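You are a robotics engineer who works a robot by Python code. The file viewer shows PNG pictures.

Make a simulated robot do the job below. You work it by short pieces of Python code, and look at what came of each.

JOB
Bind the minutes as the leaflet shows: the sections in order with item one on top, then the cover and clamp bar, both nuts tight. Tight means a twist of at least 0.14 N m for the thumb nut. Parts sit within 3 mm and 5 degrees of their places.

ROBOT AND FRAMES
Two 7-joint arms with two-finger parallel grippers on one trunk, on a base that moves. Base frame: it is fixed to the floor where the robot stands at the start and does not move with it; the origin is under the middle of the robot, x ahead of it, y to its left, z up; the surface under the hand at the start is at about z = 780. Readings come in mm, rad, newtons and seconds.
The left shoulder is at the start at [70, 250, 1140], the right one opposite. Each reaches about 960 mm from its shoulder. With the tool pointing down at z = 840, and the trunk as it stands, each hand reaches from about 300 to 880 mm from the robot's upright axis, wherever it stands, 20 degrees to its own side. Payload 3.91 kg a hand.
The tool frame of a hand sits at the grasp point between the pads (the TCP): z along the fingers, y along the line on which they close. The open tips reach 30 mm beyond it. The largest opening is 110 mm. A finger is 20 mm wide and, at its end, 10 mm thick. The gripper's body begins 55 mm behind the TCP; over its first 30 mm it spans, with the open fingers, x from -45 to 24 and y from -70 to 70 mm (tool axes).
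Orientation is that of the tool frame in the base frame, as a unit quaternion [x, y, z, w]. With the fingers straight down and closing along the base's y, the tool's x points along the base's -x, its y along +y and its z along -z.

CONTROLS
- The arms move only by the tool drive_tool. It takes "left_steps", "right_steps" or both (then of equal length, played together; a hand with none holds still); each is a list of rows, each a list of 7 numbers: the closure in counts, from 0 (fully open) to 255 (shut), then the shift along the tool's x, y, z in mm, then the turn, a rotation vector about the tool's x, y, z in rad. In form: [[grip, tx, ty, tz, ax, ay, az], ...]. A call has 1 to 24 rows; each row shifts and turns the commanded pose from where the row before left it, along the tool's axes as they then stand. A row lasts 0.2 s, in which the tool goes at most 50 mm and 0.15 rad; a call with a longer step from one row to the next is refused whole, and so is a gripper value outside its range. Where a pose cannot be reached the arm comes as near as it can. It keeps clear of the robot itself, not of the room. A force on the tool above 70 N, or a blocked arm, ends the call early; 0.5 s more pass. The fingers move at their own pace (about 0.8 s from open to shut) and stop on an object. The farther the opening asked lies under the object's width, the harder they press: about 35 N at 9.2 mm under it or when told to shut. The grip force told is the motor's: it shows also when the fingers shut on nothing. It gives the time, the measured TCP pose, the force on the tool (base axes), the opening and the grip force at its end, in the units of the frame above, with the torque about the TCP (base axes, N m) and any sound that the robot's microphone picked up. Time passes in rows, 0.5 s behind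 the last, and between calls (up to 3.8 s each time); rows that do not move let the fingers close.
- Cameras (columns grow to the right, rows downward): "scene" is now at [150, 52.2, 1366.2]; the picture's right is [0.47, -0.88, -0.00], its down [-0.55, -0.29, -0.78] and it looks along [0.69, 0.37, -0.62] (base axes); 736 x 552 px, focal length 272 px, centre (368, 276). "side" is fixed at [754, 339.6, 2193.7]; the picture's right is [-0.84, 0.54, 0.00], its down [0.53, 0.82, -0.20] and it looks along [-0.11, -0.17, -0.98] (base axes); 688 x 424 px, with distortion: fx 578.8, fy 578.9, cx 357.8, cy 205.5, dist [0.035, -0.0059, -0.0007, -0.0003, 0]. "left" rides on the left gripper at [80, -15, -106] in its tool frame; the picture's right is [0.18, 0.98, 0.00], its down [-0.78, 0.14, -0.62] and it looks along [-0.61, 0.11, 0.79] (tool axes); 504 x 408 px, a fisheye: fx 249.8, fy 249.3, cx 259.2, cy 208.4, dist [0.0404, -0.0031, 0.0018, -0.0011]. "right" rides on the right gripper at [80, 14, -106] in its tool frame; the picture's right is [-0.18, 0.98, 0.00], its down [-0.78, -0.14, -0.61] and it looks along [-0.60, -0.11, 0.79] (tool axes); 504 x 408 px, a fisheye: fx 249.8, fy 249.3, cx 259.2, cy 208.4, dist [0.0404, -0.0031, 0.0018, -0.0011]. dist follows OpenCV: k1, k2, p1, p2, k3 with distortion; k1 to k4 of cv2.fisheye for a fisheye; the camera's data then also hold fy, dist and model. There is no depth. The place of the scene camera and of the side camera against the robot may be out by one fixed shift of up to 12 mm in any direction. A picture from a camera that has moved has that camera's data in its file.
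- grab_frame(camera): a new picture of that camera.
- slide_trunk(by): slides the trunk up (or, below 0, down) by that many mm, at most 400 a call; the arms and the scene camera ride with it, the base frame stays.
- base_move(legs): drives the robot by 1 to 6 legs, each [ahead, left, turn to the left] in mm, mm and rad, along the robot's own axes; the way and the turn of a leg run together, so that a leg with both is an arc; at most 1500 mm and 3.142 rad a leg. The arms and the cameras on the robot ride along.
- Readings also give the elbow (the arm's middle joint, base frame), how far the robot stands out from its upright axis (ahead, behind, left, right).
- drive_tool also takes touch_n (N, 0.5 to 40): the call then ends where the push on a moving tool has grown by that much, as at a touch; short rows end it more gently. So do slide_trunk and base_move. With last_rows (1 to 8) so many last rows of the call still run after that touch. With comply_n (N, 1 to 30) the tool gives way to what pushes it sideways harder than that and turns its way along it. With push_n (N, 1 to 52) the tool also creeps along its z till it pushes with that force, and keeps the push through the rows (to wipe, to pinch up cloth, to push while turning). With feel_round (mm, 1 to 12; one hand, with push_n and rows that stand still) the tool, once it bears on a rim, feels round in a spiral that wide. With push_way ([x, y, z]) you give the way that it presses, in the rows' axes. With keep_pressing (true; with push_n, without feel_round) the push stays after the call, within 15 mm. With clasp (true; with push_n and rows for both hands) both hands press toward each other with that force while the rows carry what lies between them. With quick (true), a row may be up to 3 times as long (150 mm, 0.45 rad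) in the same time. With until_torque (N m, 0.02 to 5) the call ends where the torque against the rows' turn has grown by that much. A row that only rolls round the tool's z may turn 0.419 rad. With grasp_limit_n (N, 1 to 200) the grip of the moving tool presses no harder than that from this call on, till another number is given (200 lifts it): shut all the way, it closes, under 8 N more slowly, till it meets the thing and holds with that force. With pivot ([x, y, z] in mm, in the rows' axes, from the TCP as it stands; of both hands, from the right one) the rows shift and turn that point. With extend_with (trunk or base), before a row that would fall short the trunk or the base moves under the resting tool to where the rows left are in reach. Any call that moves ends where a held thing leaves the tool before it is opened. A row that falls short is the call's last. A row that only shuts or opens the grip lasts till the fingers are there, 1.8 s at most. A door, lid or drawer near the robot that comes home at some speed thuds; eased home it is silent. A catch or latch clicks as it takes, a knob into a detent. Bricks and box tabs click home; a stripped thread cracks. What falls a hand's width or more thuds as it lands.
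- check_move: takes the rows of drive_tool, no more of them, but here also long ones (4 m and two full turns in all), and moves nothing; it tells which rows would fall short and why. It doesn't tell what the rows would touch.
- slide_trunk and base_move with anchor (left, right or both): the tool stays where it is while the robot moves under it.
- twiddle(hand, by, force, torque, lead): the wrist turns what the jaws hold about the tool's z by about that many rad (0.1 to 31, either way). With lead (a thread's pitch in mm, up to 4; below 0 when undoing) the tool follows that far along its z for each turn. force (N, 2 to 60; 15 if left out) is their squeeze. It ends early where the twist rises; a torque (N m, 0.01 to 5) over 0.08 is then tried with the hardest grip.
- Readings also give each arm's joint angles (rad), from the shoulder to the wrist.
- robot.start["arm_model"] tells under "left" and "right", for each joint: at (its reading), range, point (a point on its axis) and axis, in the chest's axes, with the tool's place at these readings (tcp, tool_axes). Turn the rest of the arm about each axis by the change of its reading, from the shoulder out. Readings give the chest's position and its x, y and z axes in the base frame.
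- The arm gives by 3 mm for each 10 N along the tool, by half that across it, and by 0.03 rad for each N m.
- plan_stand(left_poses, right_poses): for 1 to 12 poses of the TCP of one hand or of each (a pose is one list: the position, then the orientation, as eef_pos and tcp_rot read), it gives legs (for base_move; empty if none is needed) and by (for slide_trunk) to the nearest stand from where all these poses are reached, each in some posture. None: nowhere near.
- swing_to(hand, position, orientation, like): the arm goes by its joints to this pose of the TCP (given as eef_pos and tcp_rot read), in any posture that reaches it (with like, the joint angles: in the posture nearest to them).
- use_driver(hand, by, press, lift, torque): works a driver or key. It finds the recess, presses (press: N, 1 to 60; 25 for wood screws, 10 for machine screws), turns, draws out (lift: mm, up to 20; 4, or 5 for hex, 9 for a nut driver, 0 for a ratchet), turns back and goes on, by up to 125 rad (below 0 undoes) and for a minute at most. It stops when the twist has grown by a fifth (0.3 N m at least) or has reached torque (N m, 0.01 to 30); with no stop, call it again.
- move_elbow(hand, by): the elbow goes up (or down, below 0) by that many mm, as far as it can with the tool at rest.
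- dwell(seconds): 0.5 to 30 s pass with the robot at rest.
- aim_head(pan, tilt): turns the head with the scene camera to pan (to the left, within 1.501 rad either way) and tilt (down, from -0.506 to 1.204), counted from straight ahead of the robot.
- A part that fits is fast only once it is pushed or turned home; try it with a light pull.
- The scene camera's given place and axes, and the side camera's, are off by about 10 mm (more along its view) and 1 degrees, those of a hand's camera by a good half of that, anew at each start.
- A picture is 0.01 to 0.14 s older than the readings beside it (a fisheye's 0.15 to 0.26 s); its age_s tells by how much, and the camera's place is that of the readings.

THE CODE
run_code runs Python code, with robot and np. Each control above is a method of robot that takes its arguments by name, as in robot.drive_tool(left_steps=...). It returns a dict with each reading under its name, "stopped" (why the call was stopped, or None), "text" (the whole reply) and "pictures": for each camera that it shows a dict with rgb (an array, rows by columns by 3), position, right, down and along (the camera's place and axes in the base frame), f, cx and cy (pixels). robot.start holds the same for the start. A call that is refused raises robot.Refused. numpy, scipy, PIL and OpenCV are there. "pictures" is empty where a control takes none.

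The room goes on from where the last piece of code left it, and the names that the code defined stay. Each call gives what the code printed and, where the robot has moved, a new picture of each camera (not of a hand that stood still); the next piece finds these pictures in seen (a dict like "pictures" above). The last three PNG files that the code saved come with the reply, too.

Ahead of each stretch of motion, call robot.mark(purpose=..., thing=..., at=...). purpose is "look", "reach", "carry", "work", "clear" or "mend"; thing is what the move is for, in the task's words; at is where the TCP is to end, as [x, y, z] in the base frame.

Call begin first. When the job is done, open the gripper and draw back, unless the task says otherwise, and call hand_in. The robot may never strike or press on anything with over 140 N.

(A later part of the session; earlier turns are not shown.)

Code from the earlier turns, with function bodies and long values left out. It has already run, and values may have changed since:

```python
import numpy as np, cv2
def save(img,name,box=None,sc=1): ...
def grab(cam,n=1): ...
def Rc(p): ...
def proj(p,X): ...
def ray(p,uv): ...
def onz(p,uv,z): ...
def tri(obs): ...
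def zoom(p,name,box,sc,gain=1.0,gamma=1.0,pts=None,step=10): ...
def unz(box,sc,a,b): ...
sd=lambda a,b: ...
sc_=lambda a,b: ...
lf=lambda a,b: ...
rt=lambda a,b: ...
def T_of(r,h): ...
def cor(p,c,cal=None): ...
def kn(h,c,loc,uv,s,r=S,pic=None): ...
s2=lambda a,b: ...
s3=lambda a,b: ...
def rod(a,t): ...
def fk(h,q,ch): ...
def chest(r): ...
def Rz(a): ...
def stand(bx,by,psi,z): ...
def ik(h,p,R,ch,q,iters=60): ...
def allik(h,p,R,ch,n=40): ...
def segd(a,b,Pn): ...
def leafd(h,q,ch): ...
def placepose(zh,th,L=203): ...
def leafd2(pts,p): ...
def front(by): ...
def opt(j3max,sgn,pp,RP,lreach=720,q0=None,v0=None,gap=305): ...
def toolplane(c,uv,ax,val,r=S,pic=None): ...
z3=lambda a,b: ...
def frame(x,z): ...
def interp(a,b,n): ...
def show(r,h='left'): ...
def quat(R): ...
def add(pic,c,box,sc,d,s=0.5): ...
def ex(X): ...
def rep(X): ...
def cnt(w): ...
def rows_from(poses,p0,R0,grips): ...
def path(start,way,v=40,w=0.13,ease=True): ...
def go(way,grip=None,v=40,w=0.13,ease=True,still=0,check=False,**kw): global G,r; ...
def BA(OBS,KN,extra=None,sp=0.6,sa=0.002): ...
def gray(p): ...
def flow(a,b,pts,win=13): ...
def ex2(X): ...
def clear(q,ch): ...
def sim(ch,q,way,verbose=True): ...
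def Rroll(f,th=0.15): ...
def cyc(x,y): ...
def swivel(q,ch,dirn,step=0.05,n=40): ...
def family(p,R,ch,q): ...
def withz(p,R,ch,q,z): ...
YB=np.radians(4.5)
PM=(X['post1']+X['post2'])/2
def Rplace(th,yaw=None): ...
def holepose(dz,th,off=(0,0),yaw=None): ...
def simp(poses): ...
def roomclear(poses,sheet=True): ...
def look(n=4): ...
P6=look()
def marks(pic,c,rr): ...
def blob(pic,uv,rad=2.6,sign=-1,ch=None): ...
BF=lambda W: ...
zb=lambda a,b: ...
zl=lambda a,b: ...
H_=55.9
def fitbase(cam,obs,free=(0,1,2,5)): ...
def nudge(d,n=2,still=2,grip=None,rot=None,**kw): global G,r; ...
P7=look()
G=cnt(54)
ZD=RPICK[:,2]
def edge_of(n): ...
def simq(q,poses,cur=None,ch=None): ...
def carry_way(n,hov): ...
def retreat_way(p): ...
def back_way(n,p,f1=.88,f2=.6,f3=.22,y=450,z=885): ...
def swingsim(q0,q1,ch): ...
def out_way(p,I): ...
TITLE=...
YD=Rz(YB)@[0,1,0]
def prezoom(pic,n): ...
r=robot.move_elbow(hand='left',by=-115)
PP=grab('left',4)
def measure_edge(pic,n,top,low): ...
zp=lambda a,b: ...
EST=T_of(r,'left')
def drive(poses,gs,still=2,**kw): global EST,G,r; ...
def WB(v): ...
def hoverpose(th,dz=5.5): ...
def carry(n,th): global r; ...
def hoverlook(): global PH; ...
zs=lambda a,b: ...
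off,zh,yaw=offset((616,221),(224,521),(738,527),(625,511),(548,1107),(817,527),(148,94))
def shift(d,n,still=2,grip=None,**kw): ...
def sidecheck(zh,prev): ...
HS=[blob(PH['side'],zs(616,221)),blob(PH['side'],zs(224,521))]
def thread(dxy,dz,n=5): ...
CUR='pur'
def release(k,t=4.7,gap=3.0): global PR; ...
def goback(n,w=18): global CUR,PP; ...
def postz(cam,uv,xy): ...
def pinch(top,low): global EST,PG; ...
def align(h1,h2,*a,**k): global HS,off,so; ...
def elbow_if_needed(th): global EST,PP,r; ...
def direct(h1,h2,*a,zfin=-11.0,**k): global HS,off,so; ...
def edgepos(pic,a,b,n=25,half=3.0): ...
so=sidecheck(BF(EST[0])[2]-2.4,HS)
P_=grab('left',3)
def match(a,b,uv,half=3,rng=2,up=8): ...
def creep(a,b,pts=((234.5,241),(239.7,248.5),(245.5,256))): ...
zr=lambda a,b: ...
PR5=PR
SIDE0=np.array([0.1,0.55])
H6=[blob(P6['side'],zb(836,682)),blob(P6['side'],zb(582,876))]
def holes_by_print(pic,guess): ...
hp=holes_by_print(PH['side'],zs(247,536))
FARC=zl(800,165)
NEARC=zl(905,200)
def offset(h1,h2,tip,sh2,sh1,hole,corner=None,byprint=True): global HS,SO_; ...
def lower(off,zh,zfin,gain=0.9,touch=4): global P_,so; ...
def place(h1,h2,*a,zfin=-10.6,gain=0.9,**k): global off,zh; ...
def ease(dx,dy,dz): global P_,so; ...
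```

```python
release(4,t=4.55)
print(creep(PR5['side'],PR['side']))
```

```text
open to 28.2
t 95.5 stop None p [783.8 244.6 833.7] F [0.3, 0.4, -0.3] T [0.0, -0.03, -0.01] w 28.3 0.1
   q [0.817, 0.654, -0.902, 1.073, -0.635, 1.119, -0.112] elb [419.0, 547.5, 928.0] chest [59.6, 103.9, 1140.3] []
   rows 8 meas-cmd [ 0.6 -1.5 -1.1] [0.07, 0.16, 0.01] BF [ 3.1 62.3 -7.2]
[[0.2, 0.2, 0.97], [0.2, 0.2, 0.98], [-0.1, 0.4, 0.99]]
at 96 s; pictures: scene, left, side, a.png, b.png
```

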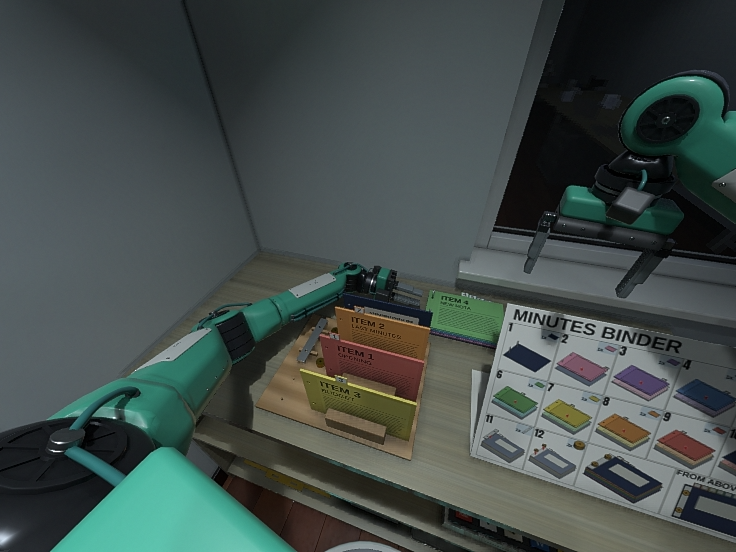

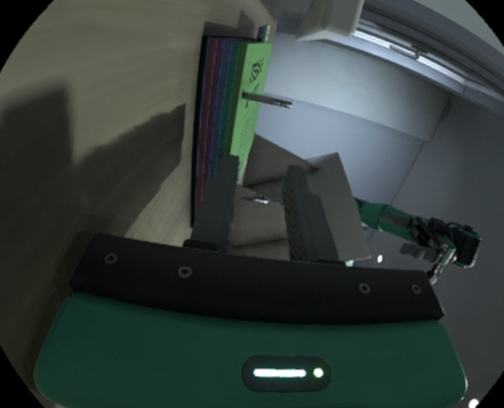

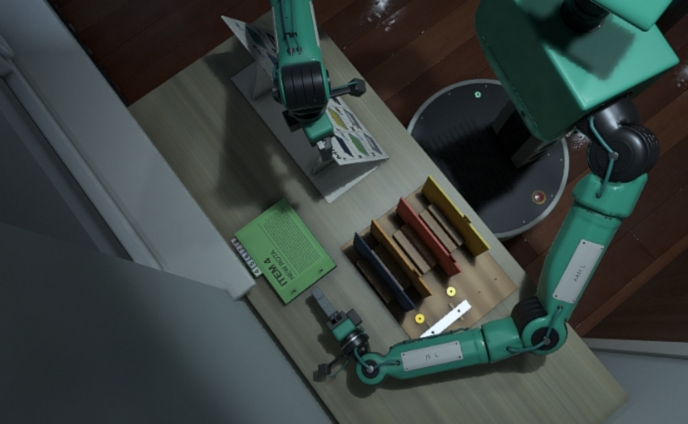

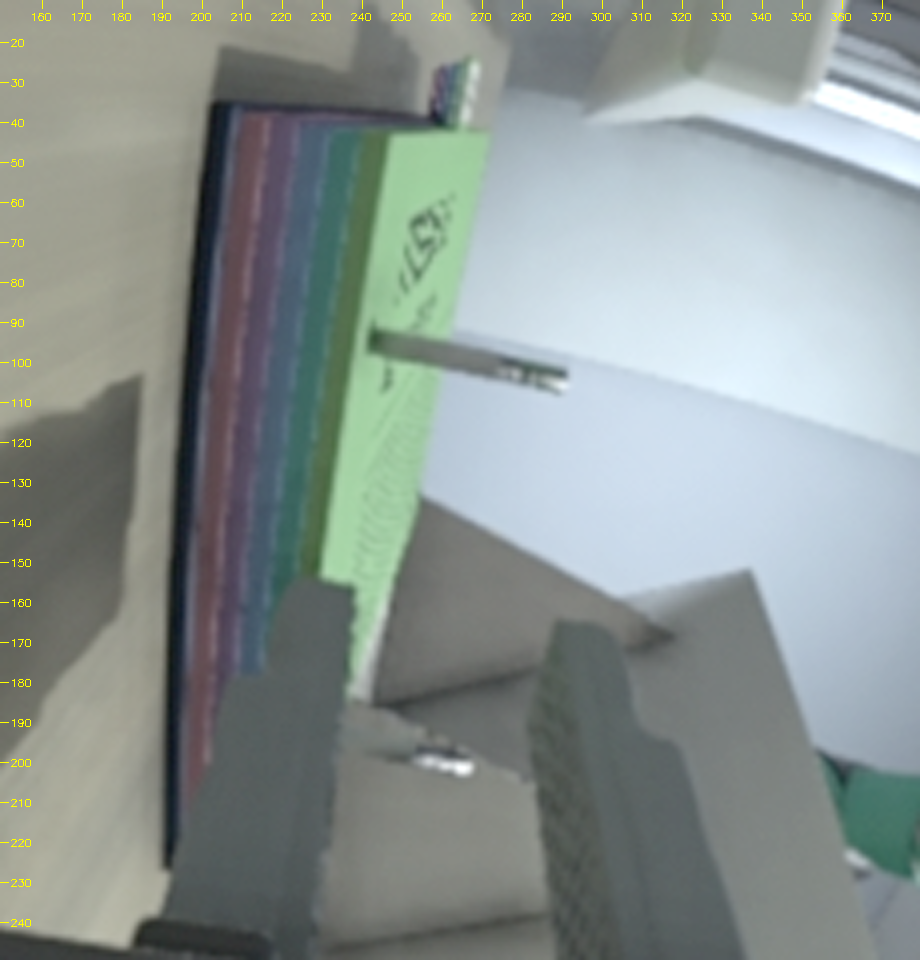

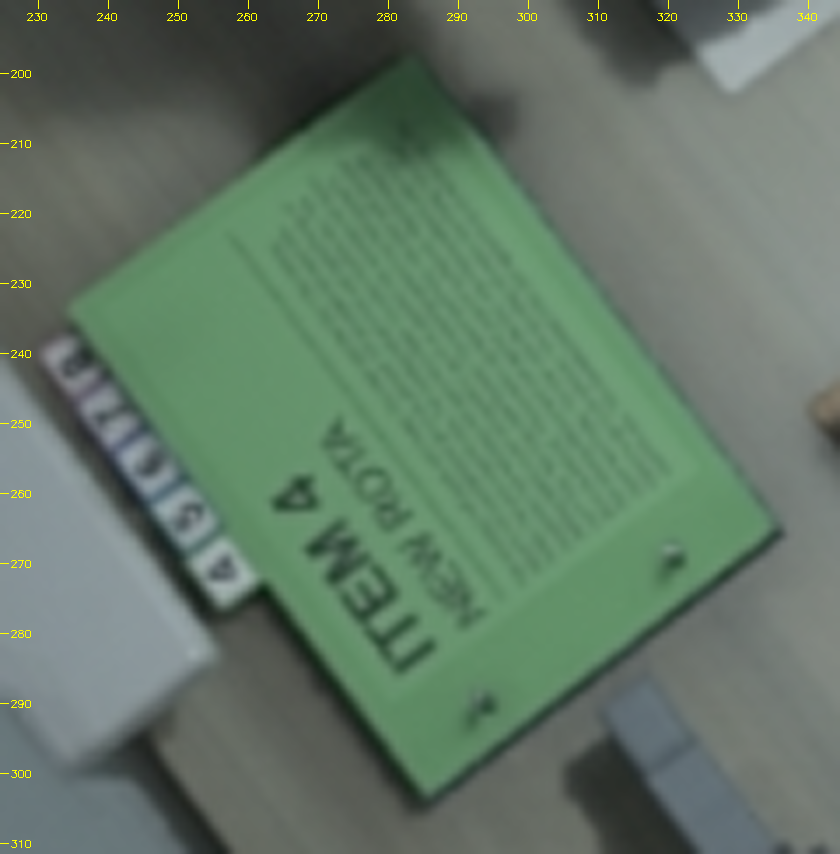

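```python
SIDE0=np.array([0.2,0.8]); PR4=PR
def goback(n,w=18):
    global CUR,PP
    CUR=n
    way=back_way(n,EST[0],f1=.66,f2=.3,f3=.07,y=440,z=883)[1:]
    way=[(np.array(p,float)+([1.2,0.5,0] if i>=len(way)-2 else 0),R) for i,(p,R) in enumerate(way)]
    ps=path(EST,way,v=46,w=0.143); rc=roomclear(ps,False); print(len(ps),rc.min(0).round(),rc[:-3,0].min().round()); q=simp(ps)
    assert q is not None and len(ps)<=22 and rc[:,0].min()>12
    robot.mark(purpose='reach',thing=TITLE[n],at=(edge_of(n)-ZD*6).tolist())
    drive(ps,[cnt(w)]*len(ps),still=2)
    PP=grab('left',4); zoom(PP,'a.png',(220,20,340,220),6,gamma=0.6)
goback('yel',17); elbow_if_needed(np.radians(5.8))
```

```text
17 [ 20. 302.  26.  99. 790.] 35.0
end q [-0.82, 1.1, 0.27, 2.02, -0.4, 1.12, -1.98] elbow [  72.  713. 1007.] clear rack/table/wall [62. 40. 15.]
t 99.4 stop None p [411.6 405.3 860.9] F [0.4, 0.8, 0.3] T [0.0, -0.02, 0.02] w 17.4 0.1
   q [-0.78, 1.044, 0.278, 2.012, -0.456, 1.152, -1.918] elb [64.1, 703.3, 984.7] chest [58.5, 104.1, 1139.0] []
   rows 19 meas-cmd [-1.   0.  -0.2] [-0.17, 0.05, -0.22] BF [-355.4  251.7   20. ]
carry as is: ok False wall 1 max dq 0.19
t 100.6 stop None p [411.9 408.3 859.7] F [0.4, 0.2, 0.2] T [-0.01, -0.02, 0.0] w 17.4 0.0
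   q [-0.656, 0.819, 0.349, 2.009, -0.679, 1.292, -1.688] elb [34.1, 654.6, 915.5] chest [58.4, 103.9, 1139.2] []
at 101 s; pictures: scene, left, side, a.png
```

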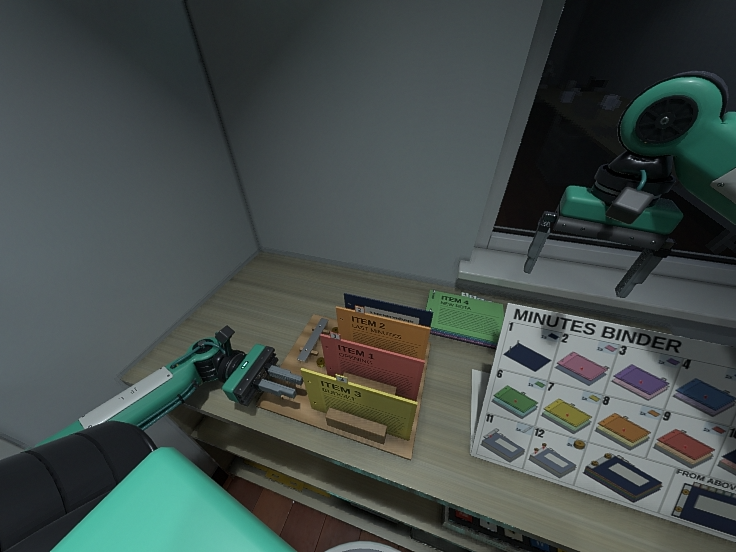

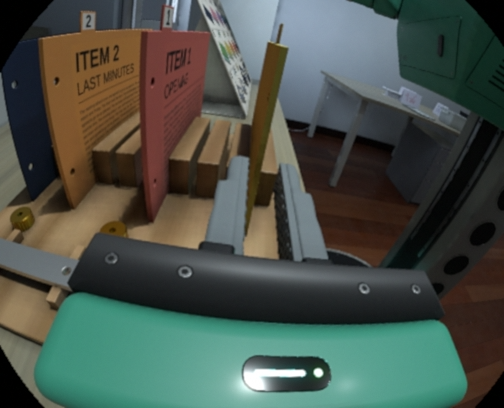

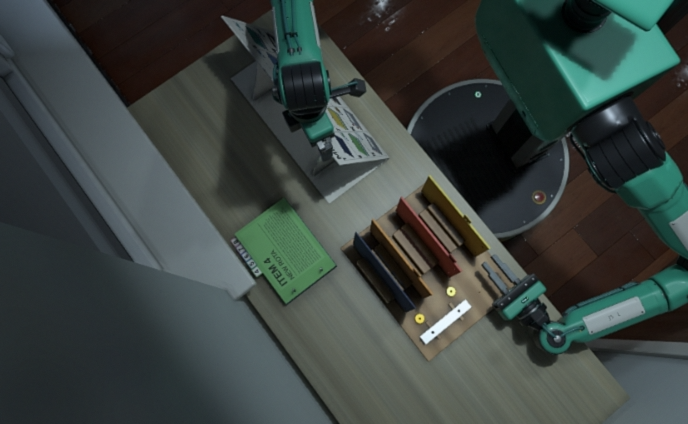

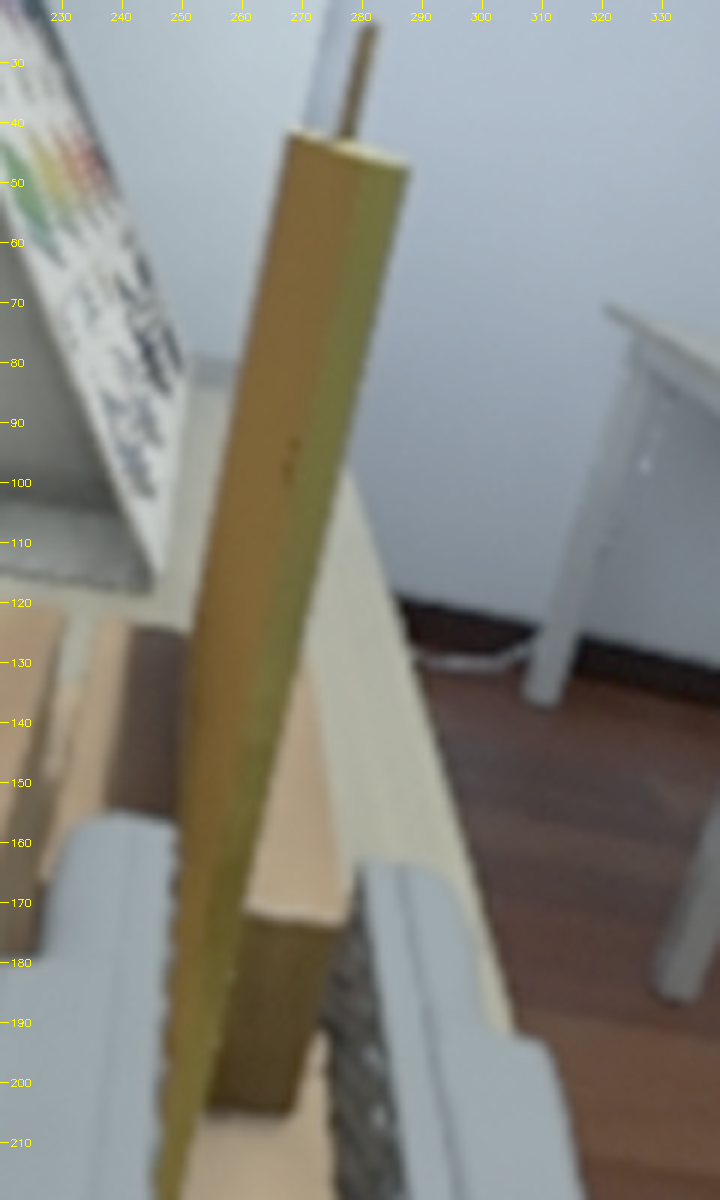

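```python
AIM=np.array([0.6,1.2])
pinch((386,164),(166,1198))
carry('yel',np.radians(6.2)); hoverlook()
```

```text
top [75.  -0.5 51.5] low [-53.1  -0.5  51.5] mid [ 1.  -0.5 51.5]
edge [417.3 357.1 861.6] map [415.3 357.  861.1]
t 102.3 stop None p [416.1 363.7 861.8] F [-2.5, -0.7, 0.4] T [0.05, 0.08, -0.08] w 4.0 35.0
   q [-0.597, 0.805, 0.25, 2.075, -0.738, 1.187, -1.649] elb [43.3, 645.1, 903.0] chest [58.2, 103.7, 1139.3] []
   rows 6 meas-cmd [-0.7  0.6 -0.4] [-0.11, -0.0, -0.16] BF [-354.1  209.8   20.9]
24 [ 20.  91.  32.  13. 801.]
end q [0.84, 0.61, -0.93, 1.11, -0.65, 1.04, -0.07] elbow [431. 532. 925.] clear rack/table/wall [26. 48. 17.]
t 107.6 stop None p [786.4 200.4 851.9] F [-0.9, -0.5, -0.5] T [0.11, 0.0, 0.0] w 4.0 35.0
   q [0.834, 0.613, -0.904, 1.131, -0.679, 1.035, -0.049] elb [426.8, 531.8, 924.5] chest [59.4, 102.0, 1140.6] []
   rows 24 meas-cmd [ 1.7 -0.7  2.4] [0.54, -0.14, -0.05] BF [ 2.2 18.  11. ]
at 108 s; pictures: scene, left, side, c.png, a.png, b.png
```

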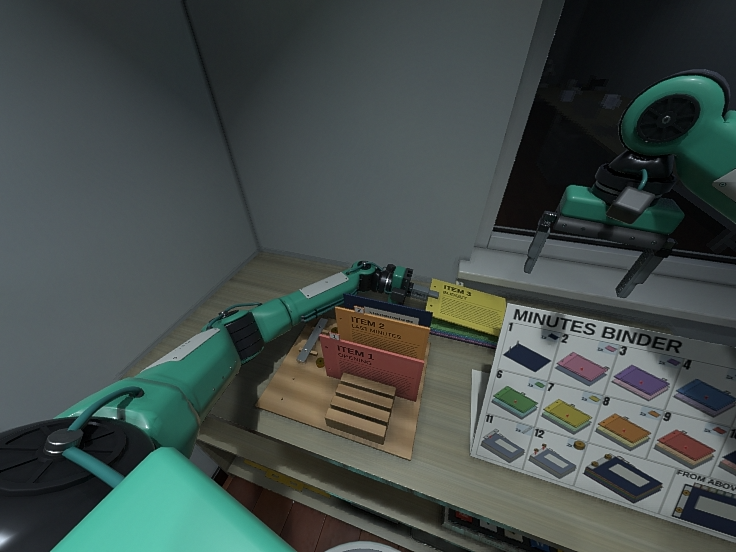

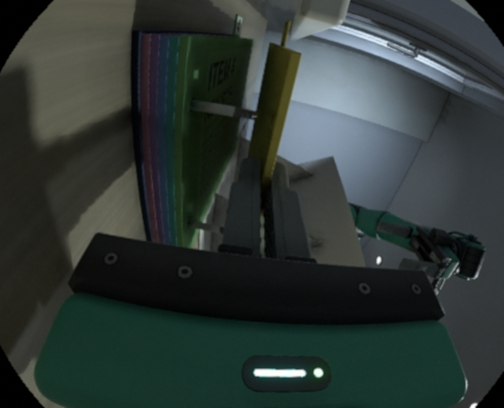

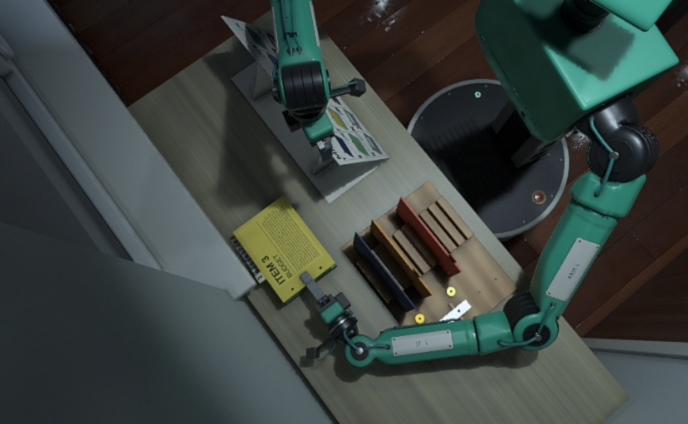

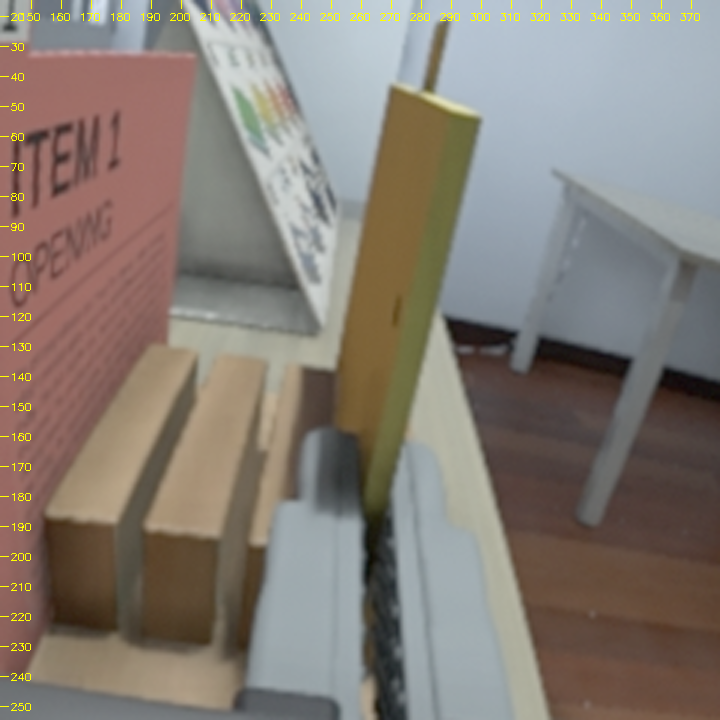

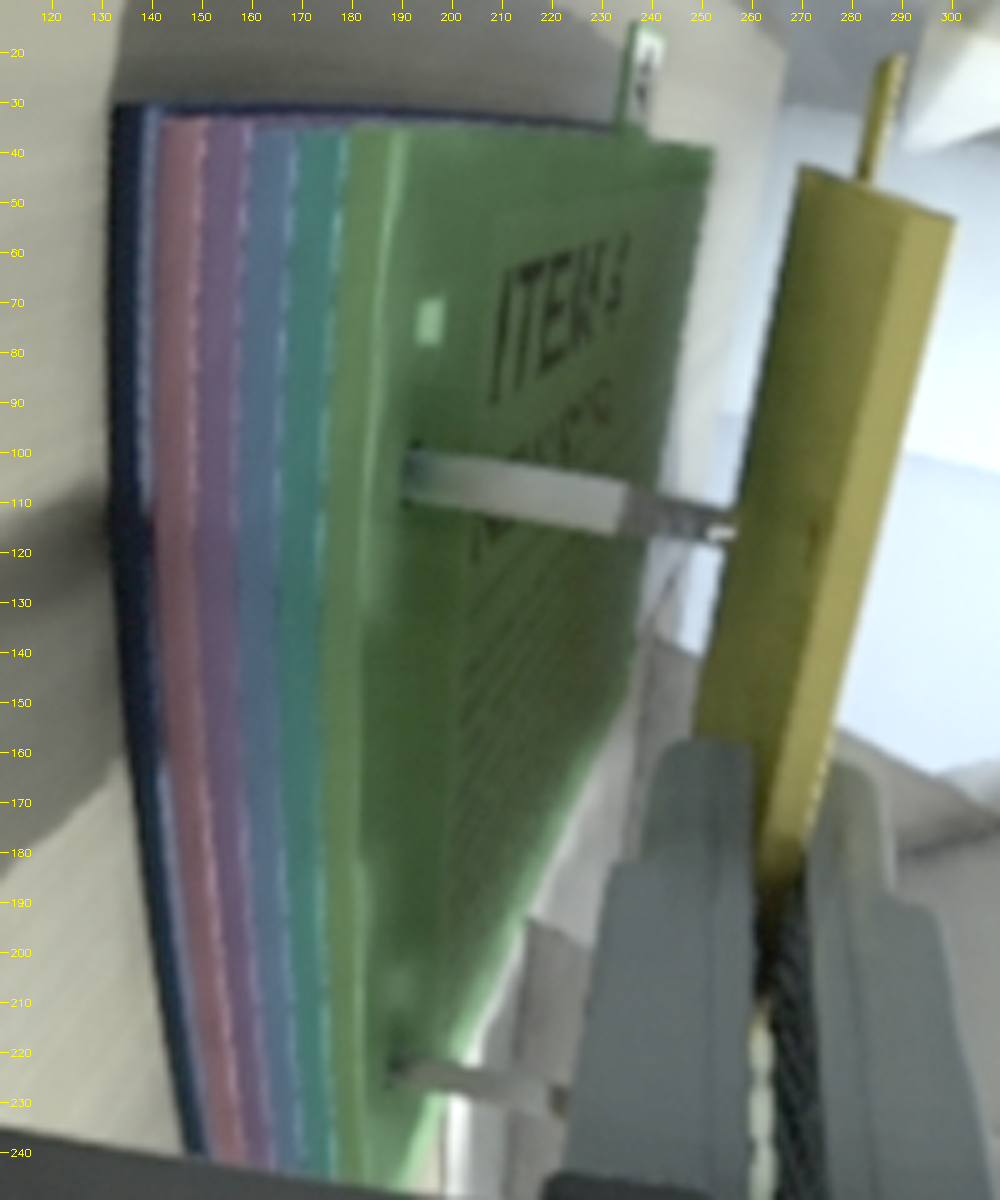

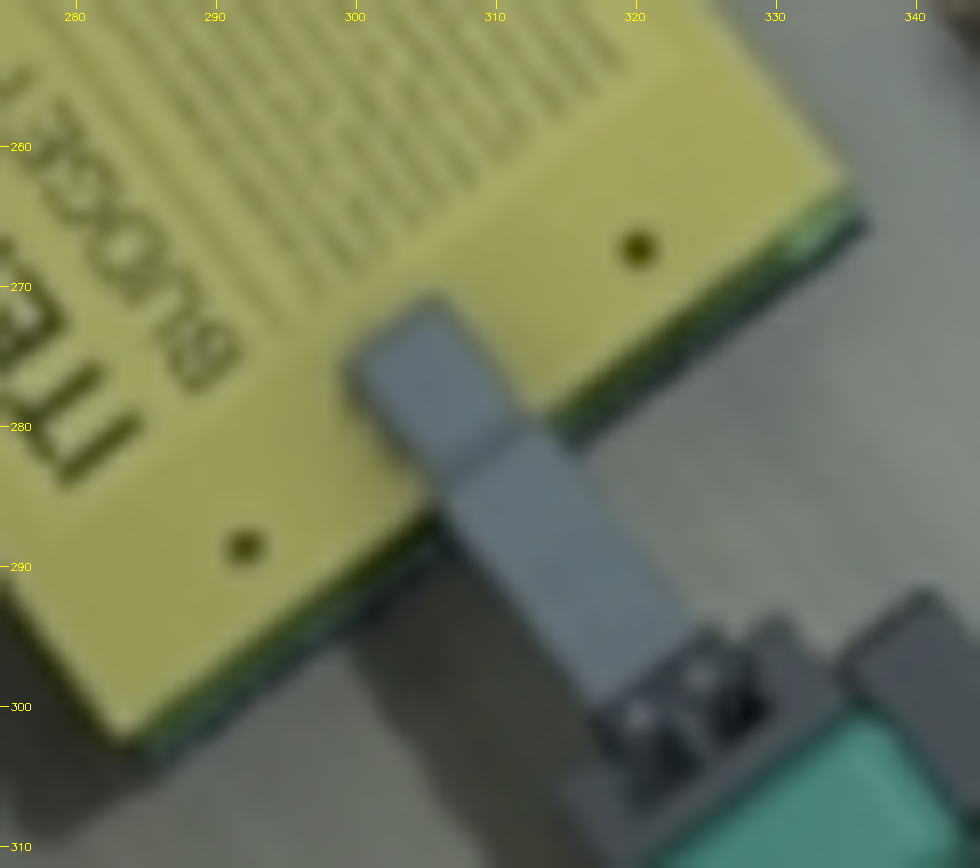

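```python
place((637,248),(244,547),(737,528),(624,511),(550,1103),(812,545),(148,105),zfin=-8.8)
```

```text
print match 0.99
base by left [-0.5  1.3  1.7] hole mid height 8.2 | side [ 0.2 -0.6] blobs [ 0.2 -0.1] yaw -0.34 | perp left 0.13 side 0.39
offset [ 0.1 -0.6]
t 109.7 stop None p [784.9 201.1 833.3] F [1.0, -0.3, -1.7] T [0.11, -0.03, 0.02] w 4.0 35.0
   q [0.817, 0.592, -0.899, 1.087, -0.672, 1.054, -0.093] elb [427.8, 526.6, 916.2] chest [59.6, 101.9, 1140.5] []
   rows 7 meas-cmd [-0.4  0.1 -0.2] [-0.16, -0.26, -0.04] BF [ 0.8 18.8 -7.6]
   flow [[0.93, 0.71], [0.98, 0.68], [0.7, 0.77], [0.77, 0.83]] side offset [-0.1  0. ]
at 110 s; pictures: scene, left, side, a.png
```

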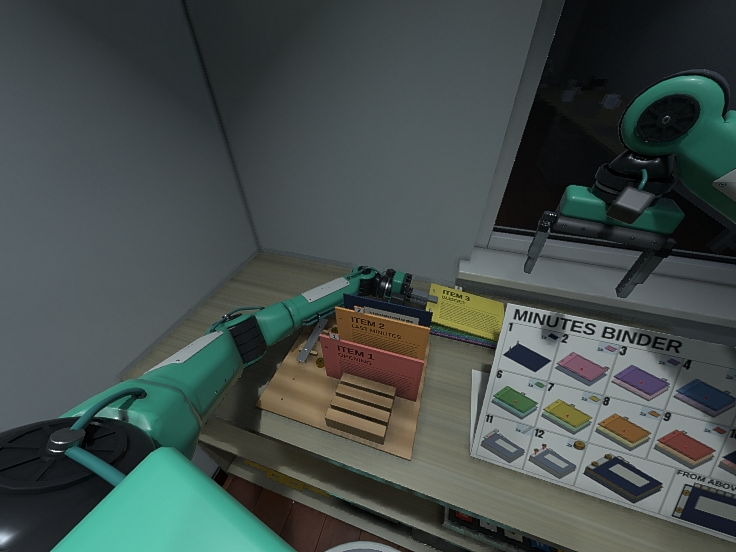

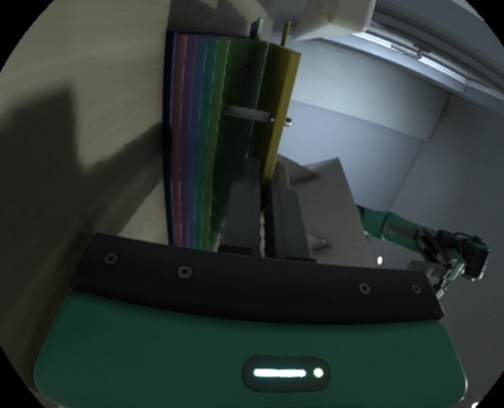

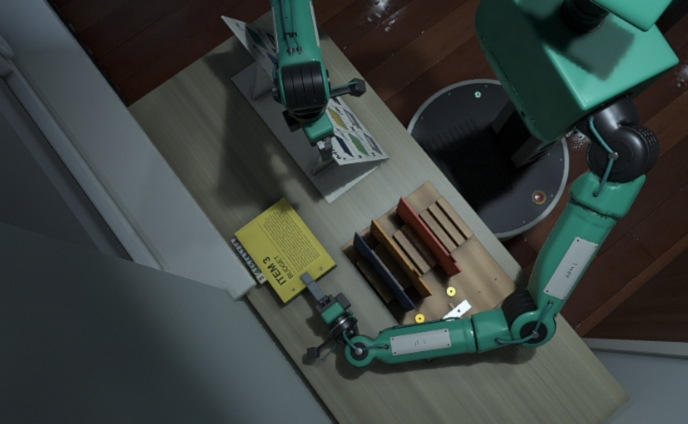

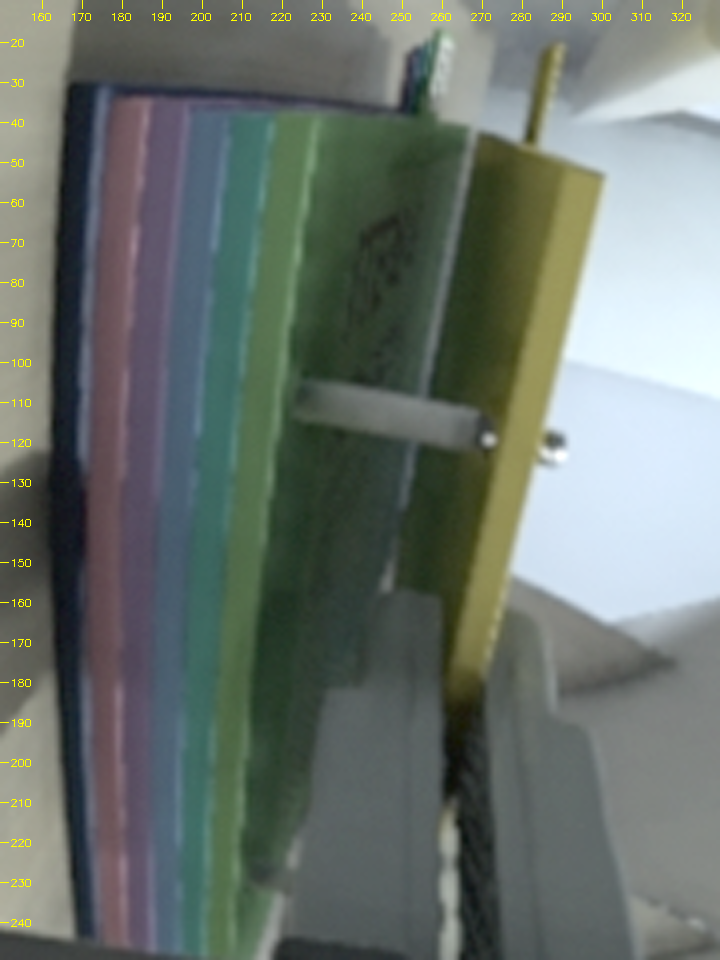

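```python
def letdown(w):
    global P_
    robot.mark(purpose='carry',thing=TITLE[CUR],at=EST[0].tolist())
    drive([EST],[cnt(w)],still=1)
    P_=grab('left',3); zoom(P_,'a.png',(150,10,330,270),4,gain=1.4,gamma=0.6)
def drawout():
    global PR
    p,R=EST; robot.mark(purpose='clear',thing=TITLE[CUR],at=(p+YD*45).tolist())
    p2=path(EST,[(p+YD*45+[0,0,2],R)],v=22); drive(p2,[G]*len(p2),still=1)
    PR=look(3); zoom(PR['left'],'a.png',(150,10,380,250),4,gain=1.3,gamma=0.6); zoom(PR['side'],'b.png',(225,190,345,312),7,gamma=0.8)
letdown(21)
```

```text
t 110.5 stop None p [785.1 201.4 832.9] F [0.5, 0.3, -0.3] T [-0.02, 0.06, 0.01] w 21.4 0.3
   q [0.817, 0.59, -0.899, 1.084, -0.672, 1.056, -0.093] elb [427.7, 525.4, 913.0] chest [59.4, 102.0, 1140.5] []
   rows 2 meas-cmd [-0.   0.4 -0.5] [-0.1, 0.0, -0.01] BF [ 1.  19.1 -8. ]
at 111 s; pictures: scene, left, side, a.png
```

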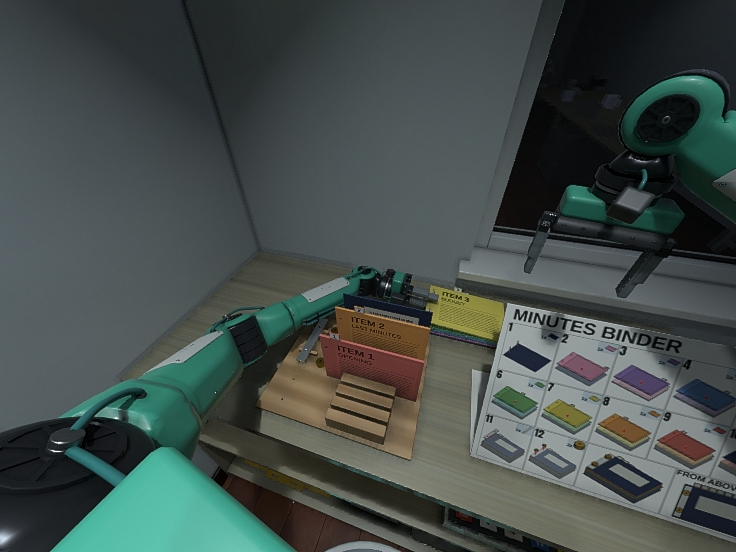

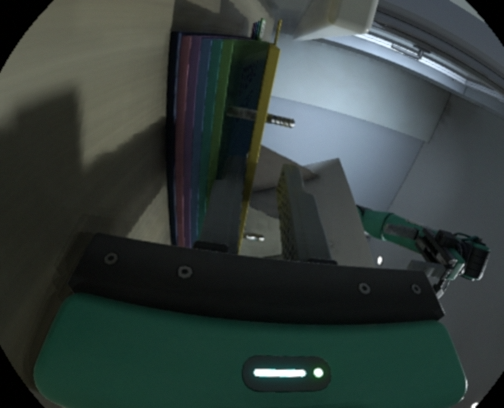

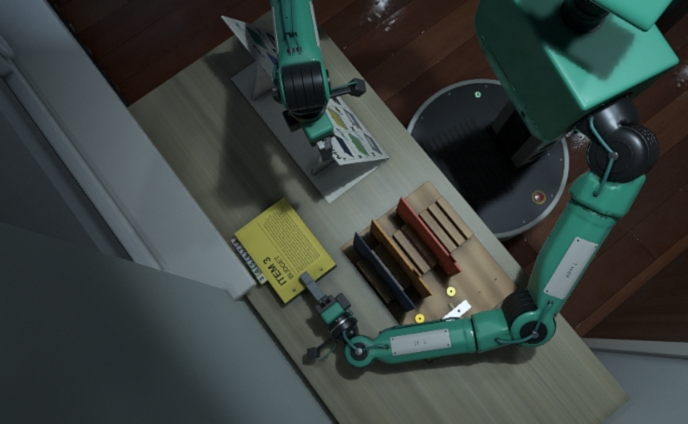

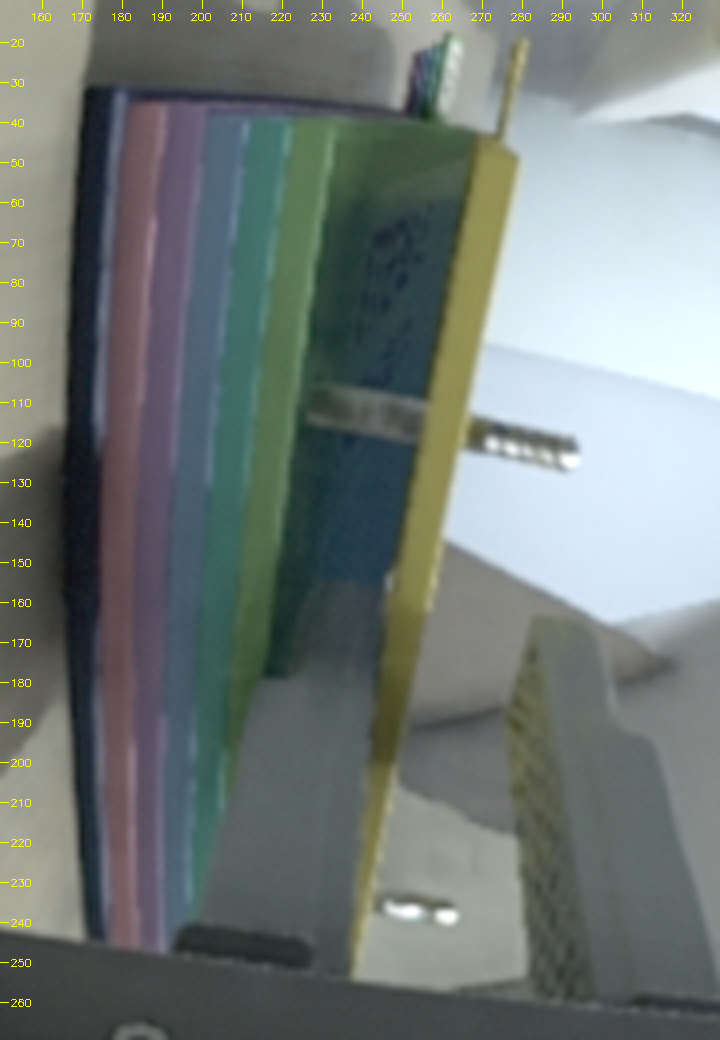

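```python
drawout(); print(creep(PR4['side'],PR['side']))
zoom(PR['left'],'c.png',(150,10,380,250),4,gain=1.3,gamma=0.6)
goback('ora',17); elbow_if_needed(np.radians(5.3))
```

```text
t 111.7 stop None p [782.7 245.6 835.2] F [-0.1, -0.2, -0.5] T [0.02, 0.03, 0.0] w 20.8 0.0
   q [0.801, 0.651, -0.873, 1.082, -0.648, 1.119, -0.106] elb [417.3, 550.2, 921.8] chest [59.4, 102.1, 1140.5] []
   rows 5 meas-cmd [ 1.1 -0.5 -0. ] [-0.06, 0.0, -0.01] BF [ 2.1 63.3 -5.7]
[[0.4, 0.1, 0.99], [0.4, 0.1, 0.99], [0.0, 0.0, 0.99]]
13 [ 20. 301.  27.  99. 791.] 34.0
end q [-0.03, 1.04, -0.19, 1.64, -0.49, 1.23, -1.75] elbow [199. 682. 935.] clear rack/table/wall [59. 40. 61.]
t 114.9 stop None p [574.1 419.  861.8] F [0.3, 0.3, 0.3] T [0.02, 0.0, -0.02] w 17.0 0.2
   q [-0.026, 1.049, -0.204, 1.634, -0.482, 1.225, -1.756] elb [201.8, 685.9, 936.3] chest [57.6, 103.0, 1139.7] []
   rows 15 meas-cmd [-0.3  0.3  0.7] [0.0, -0.0, 0.18] BF [-192.3  252.6   20.9]
carry as is: ok True wall 35 max dq 0.16
at 115 s; pictures: scene, left, side, b.png, c.png, a.png
```

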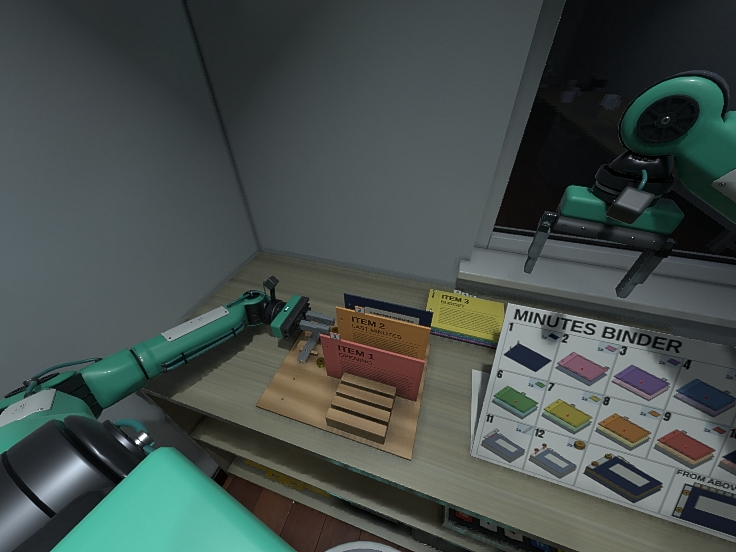

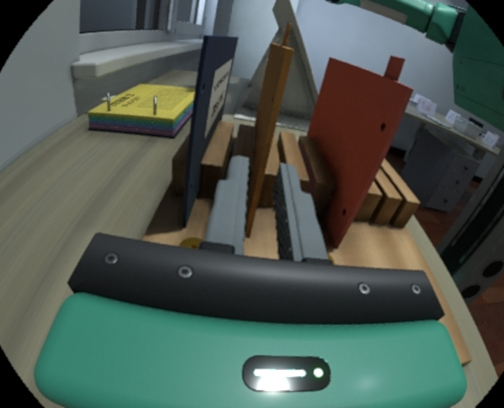

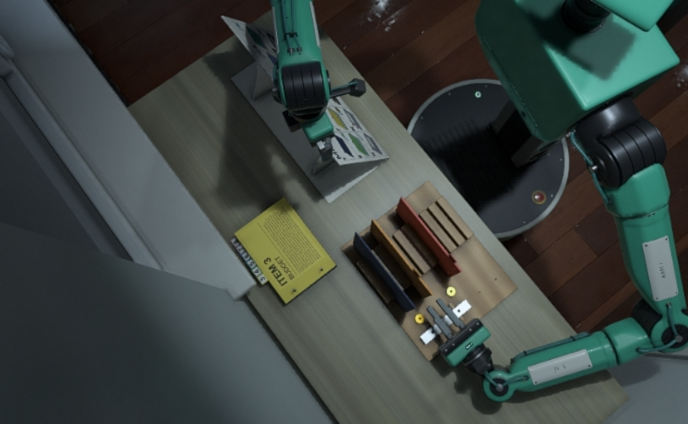

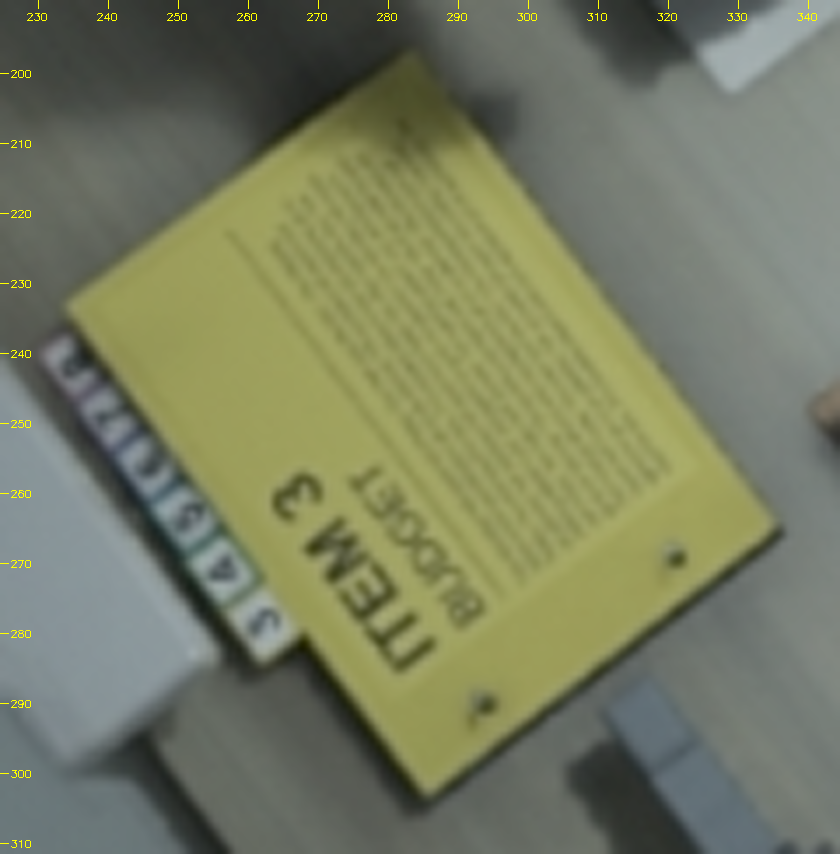

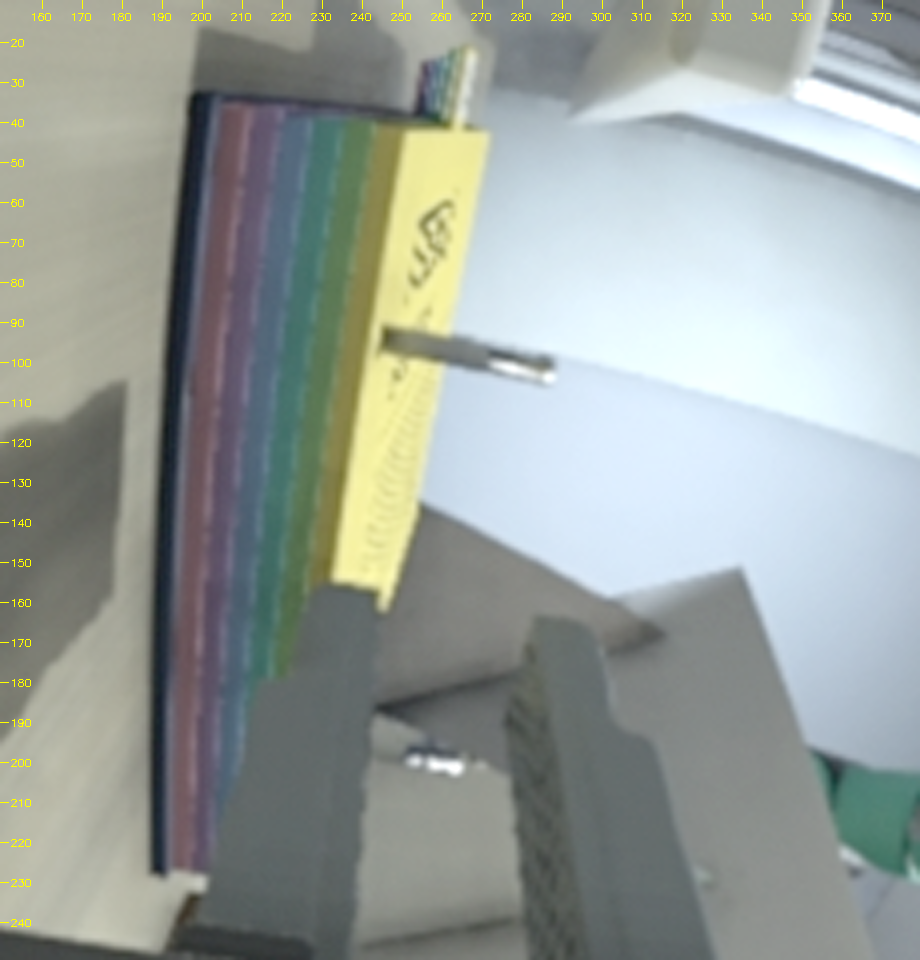

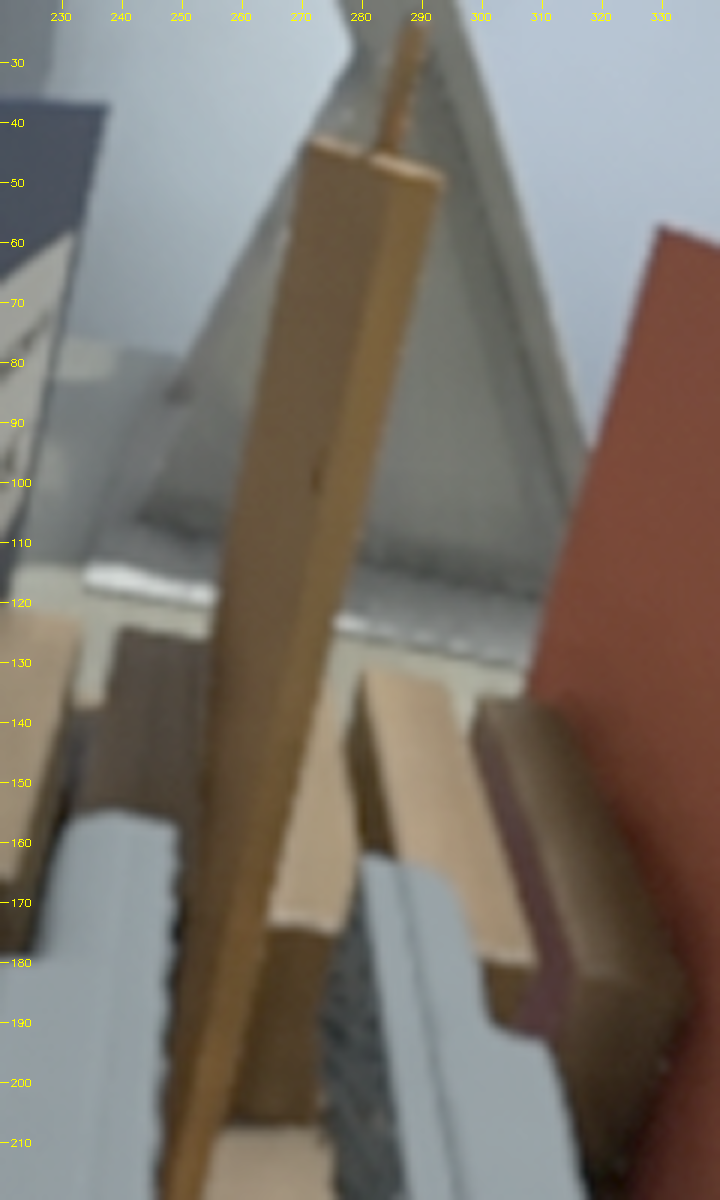

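```python
PR3=PR
pinch((420,177),(184,1198))
carry('ora',np.radians(5.3)); hoverlook()
```

```text
top [72.9  2.2 48.7] low [-53.3   1.2  48.7] mid [-1.1  1.6 48.7]
edge [577.5 370.4 861.3] map [577.2 370.4 861.1]
t 116.4 stop None p [577.3 376.5 862. ] F [0.1, -0.1, 1.0] T [-0.02, -0.01, -0.02] w 4.0 35.2
   q [0.021, 1.004, -0.257, 1.693, -0.536, 1.141, -1.712] elb [208.4, 673.0, 919.5] chest [57.6, 102.9, 1139.7] []
   rows 6 meas-cmd [0.1 0.1 1.1] [-0.18, 0.16, 0.12] BF [-192.4  209.9   21.1]
23 [ 26. 104.  32.  13. 800.]
end q [0.85, 0.62, -0.95, 1.11, -0.61, 1.04, -0.1] elbow [430. 532. 927.] clear rack/table/wall [27. 47. 34.]
t 121.6 stop None p [784.8 198.5 849.6] F [-0.1, -0.4, -1.4] T [0.12, 0.03, -0.03] w 4.0 34.6
   q [0.845, 0.613, -0.942, 1.112, -0.616, 1.033, -0.096] elb [428.3, 531.9, 927.4] chest [59.1, 102.9, 1141.3] []
   rows 24 meas-cmd [ 0.1 -2.6  0.3] [0.14, -0.2, -0.13] BF [ 0.5 16.2  8.7]
at 122 s; pictures: scene, left, side, c.png, a.png, b.png
```

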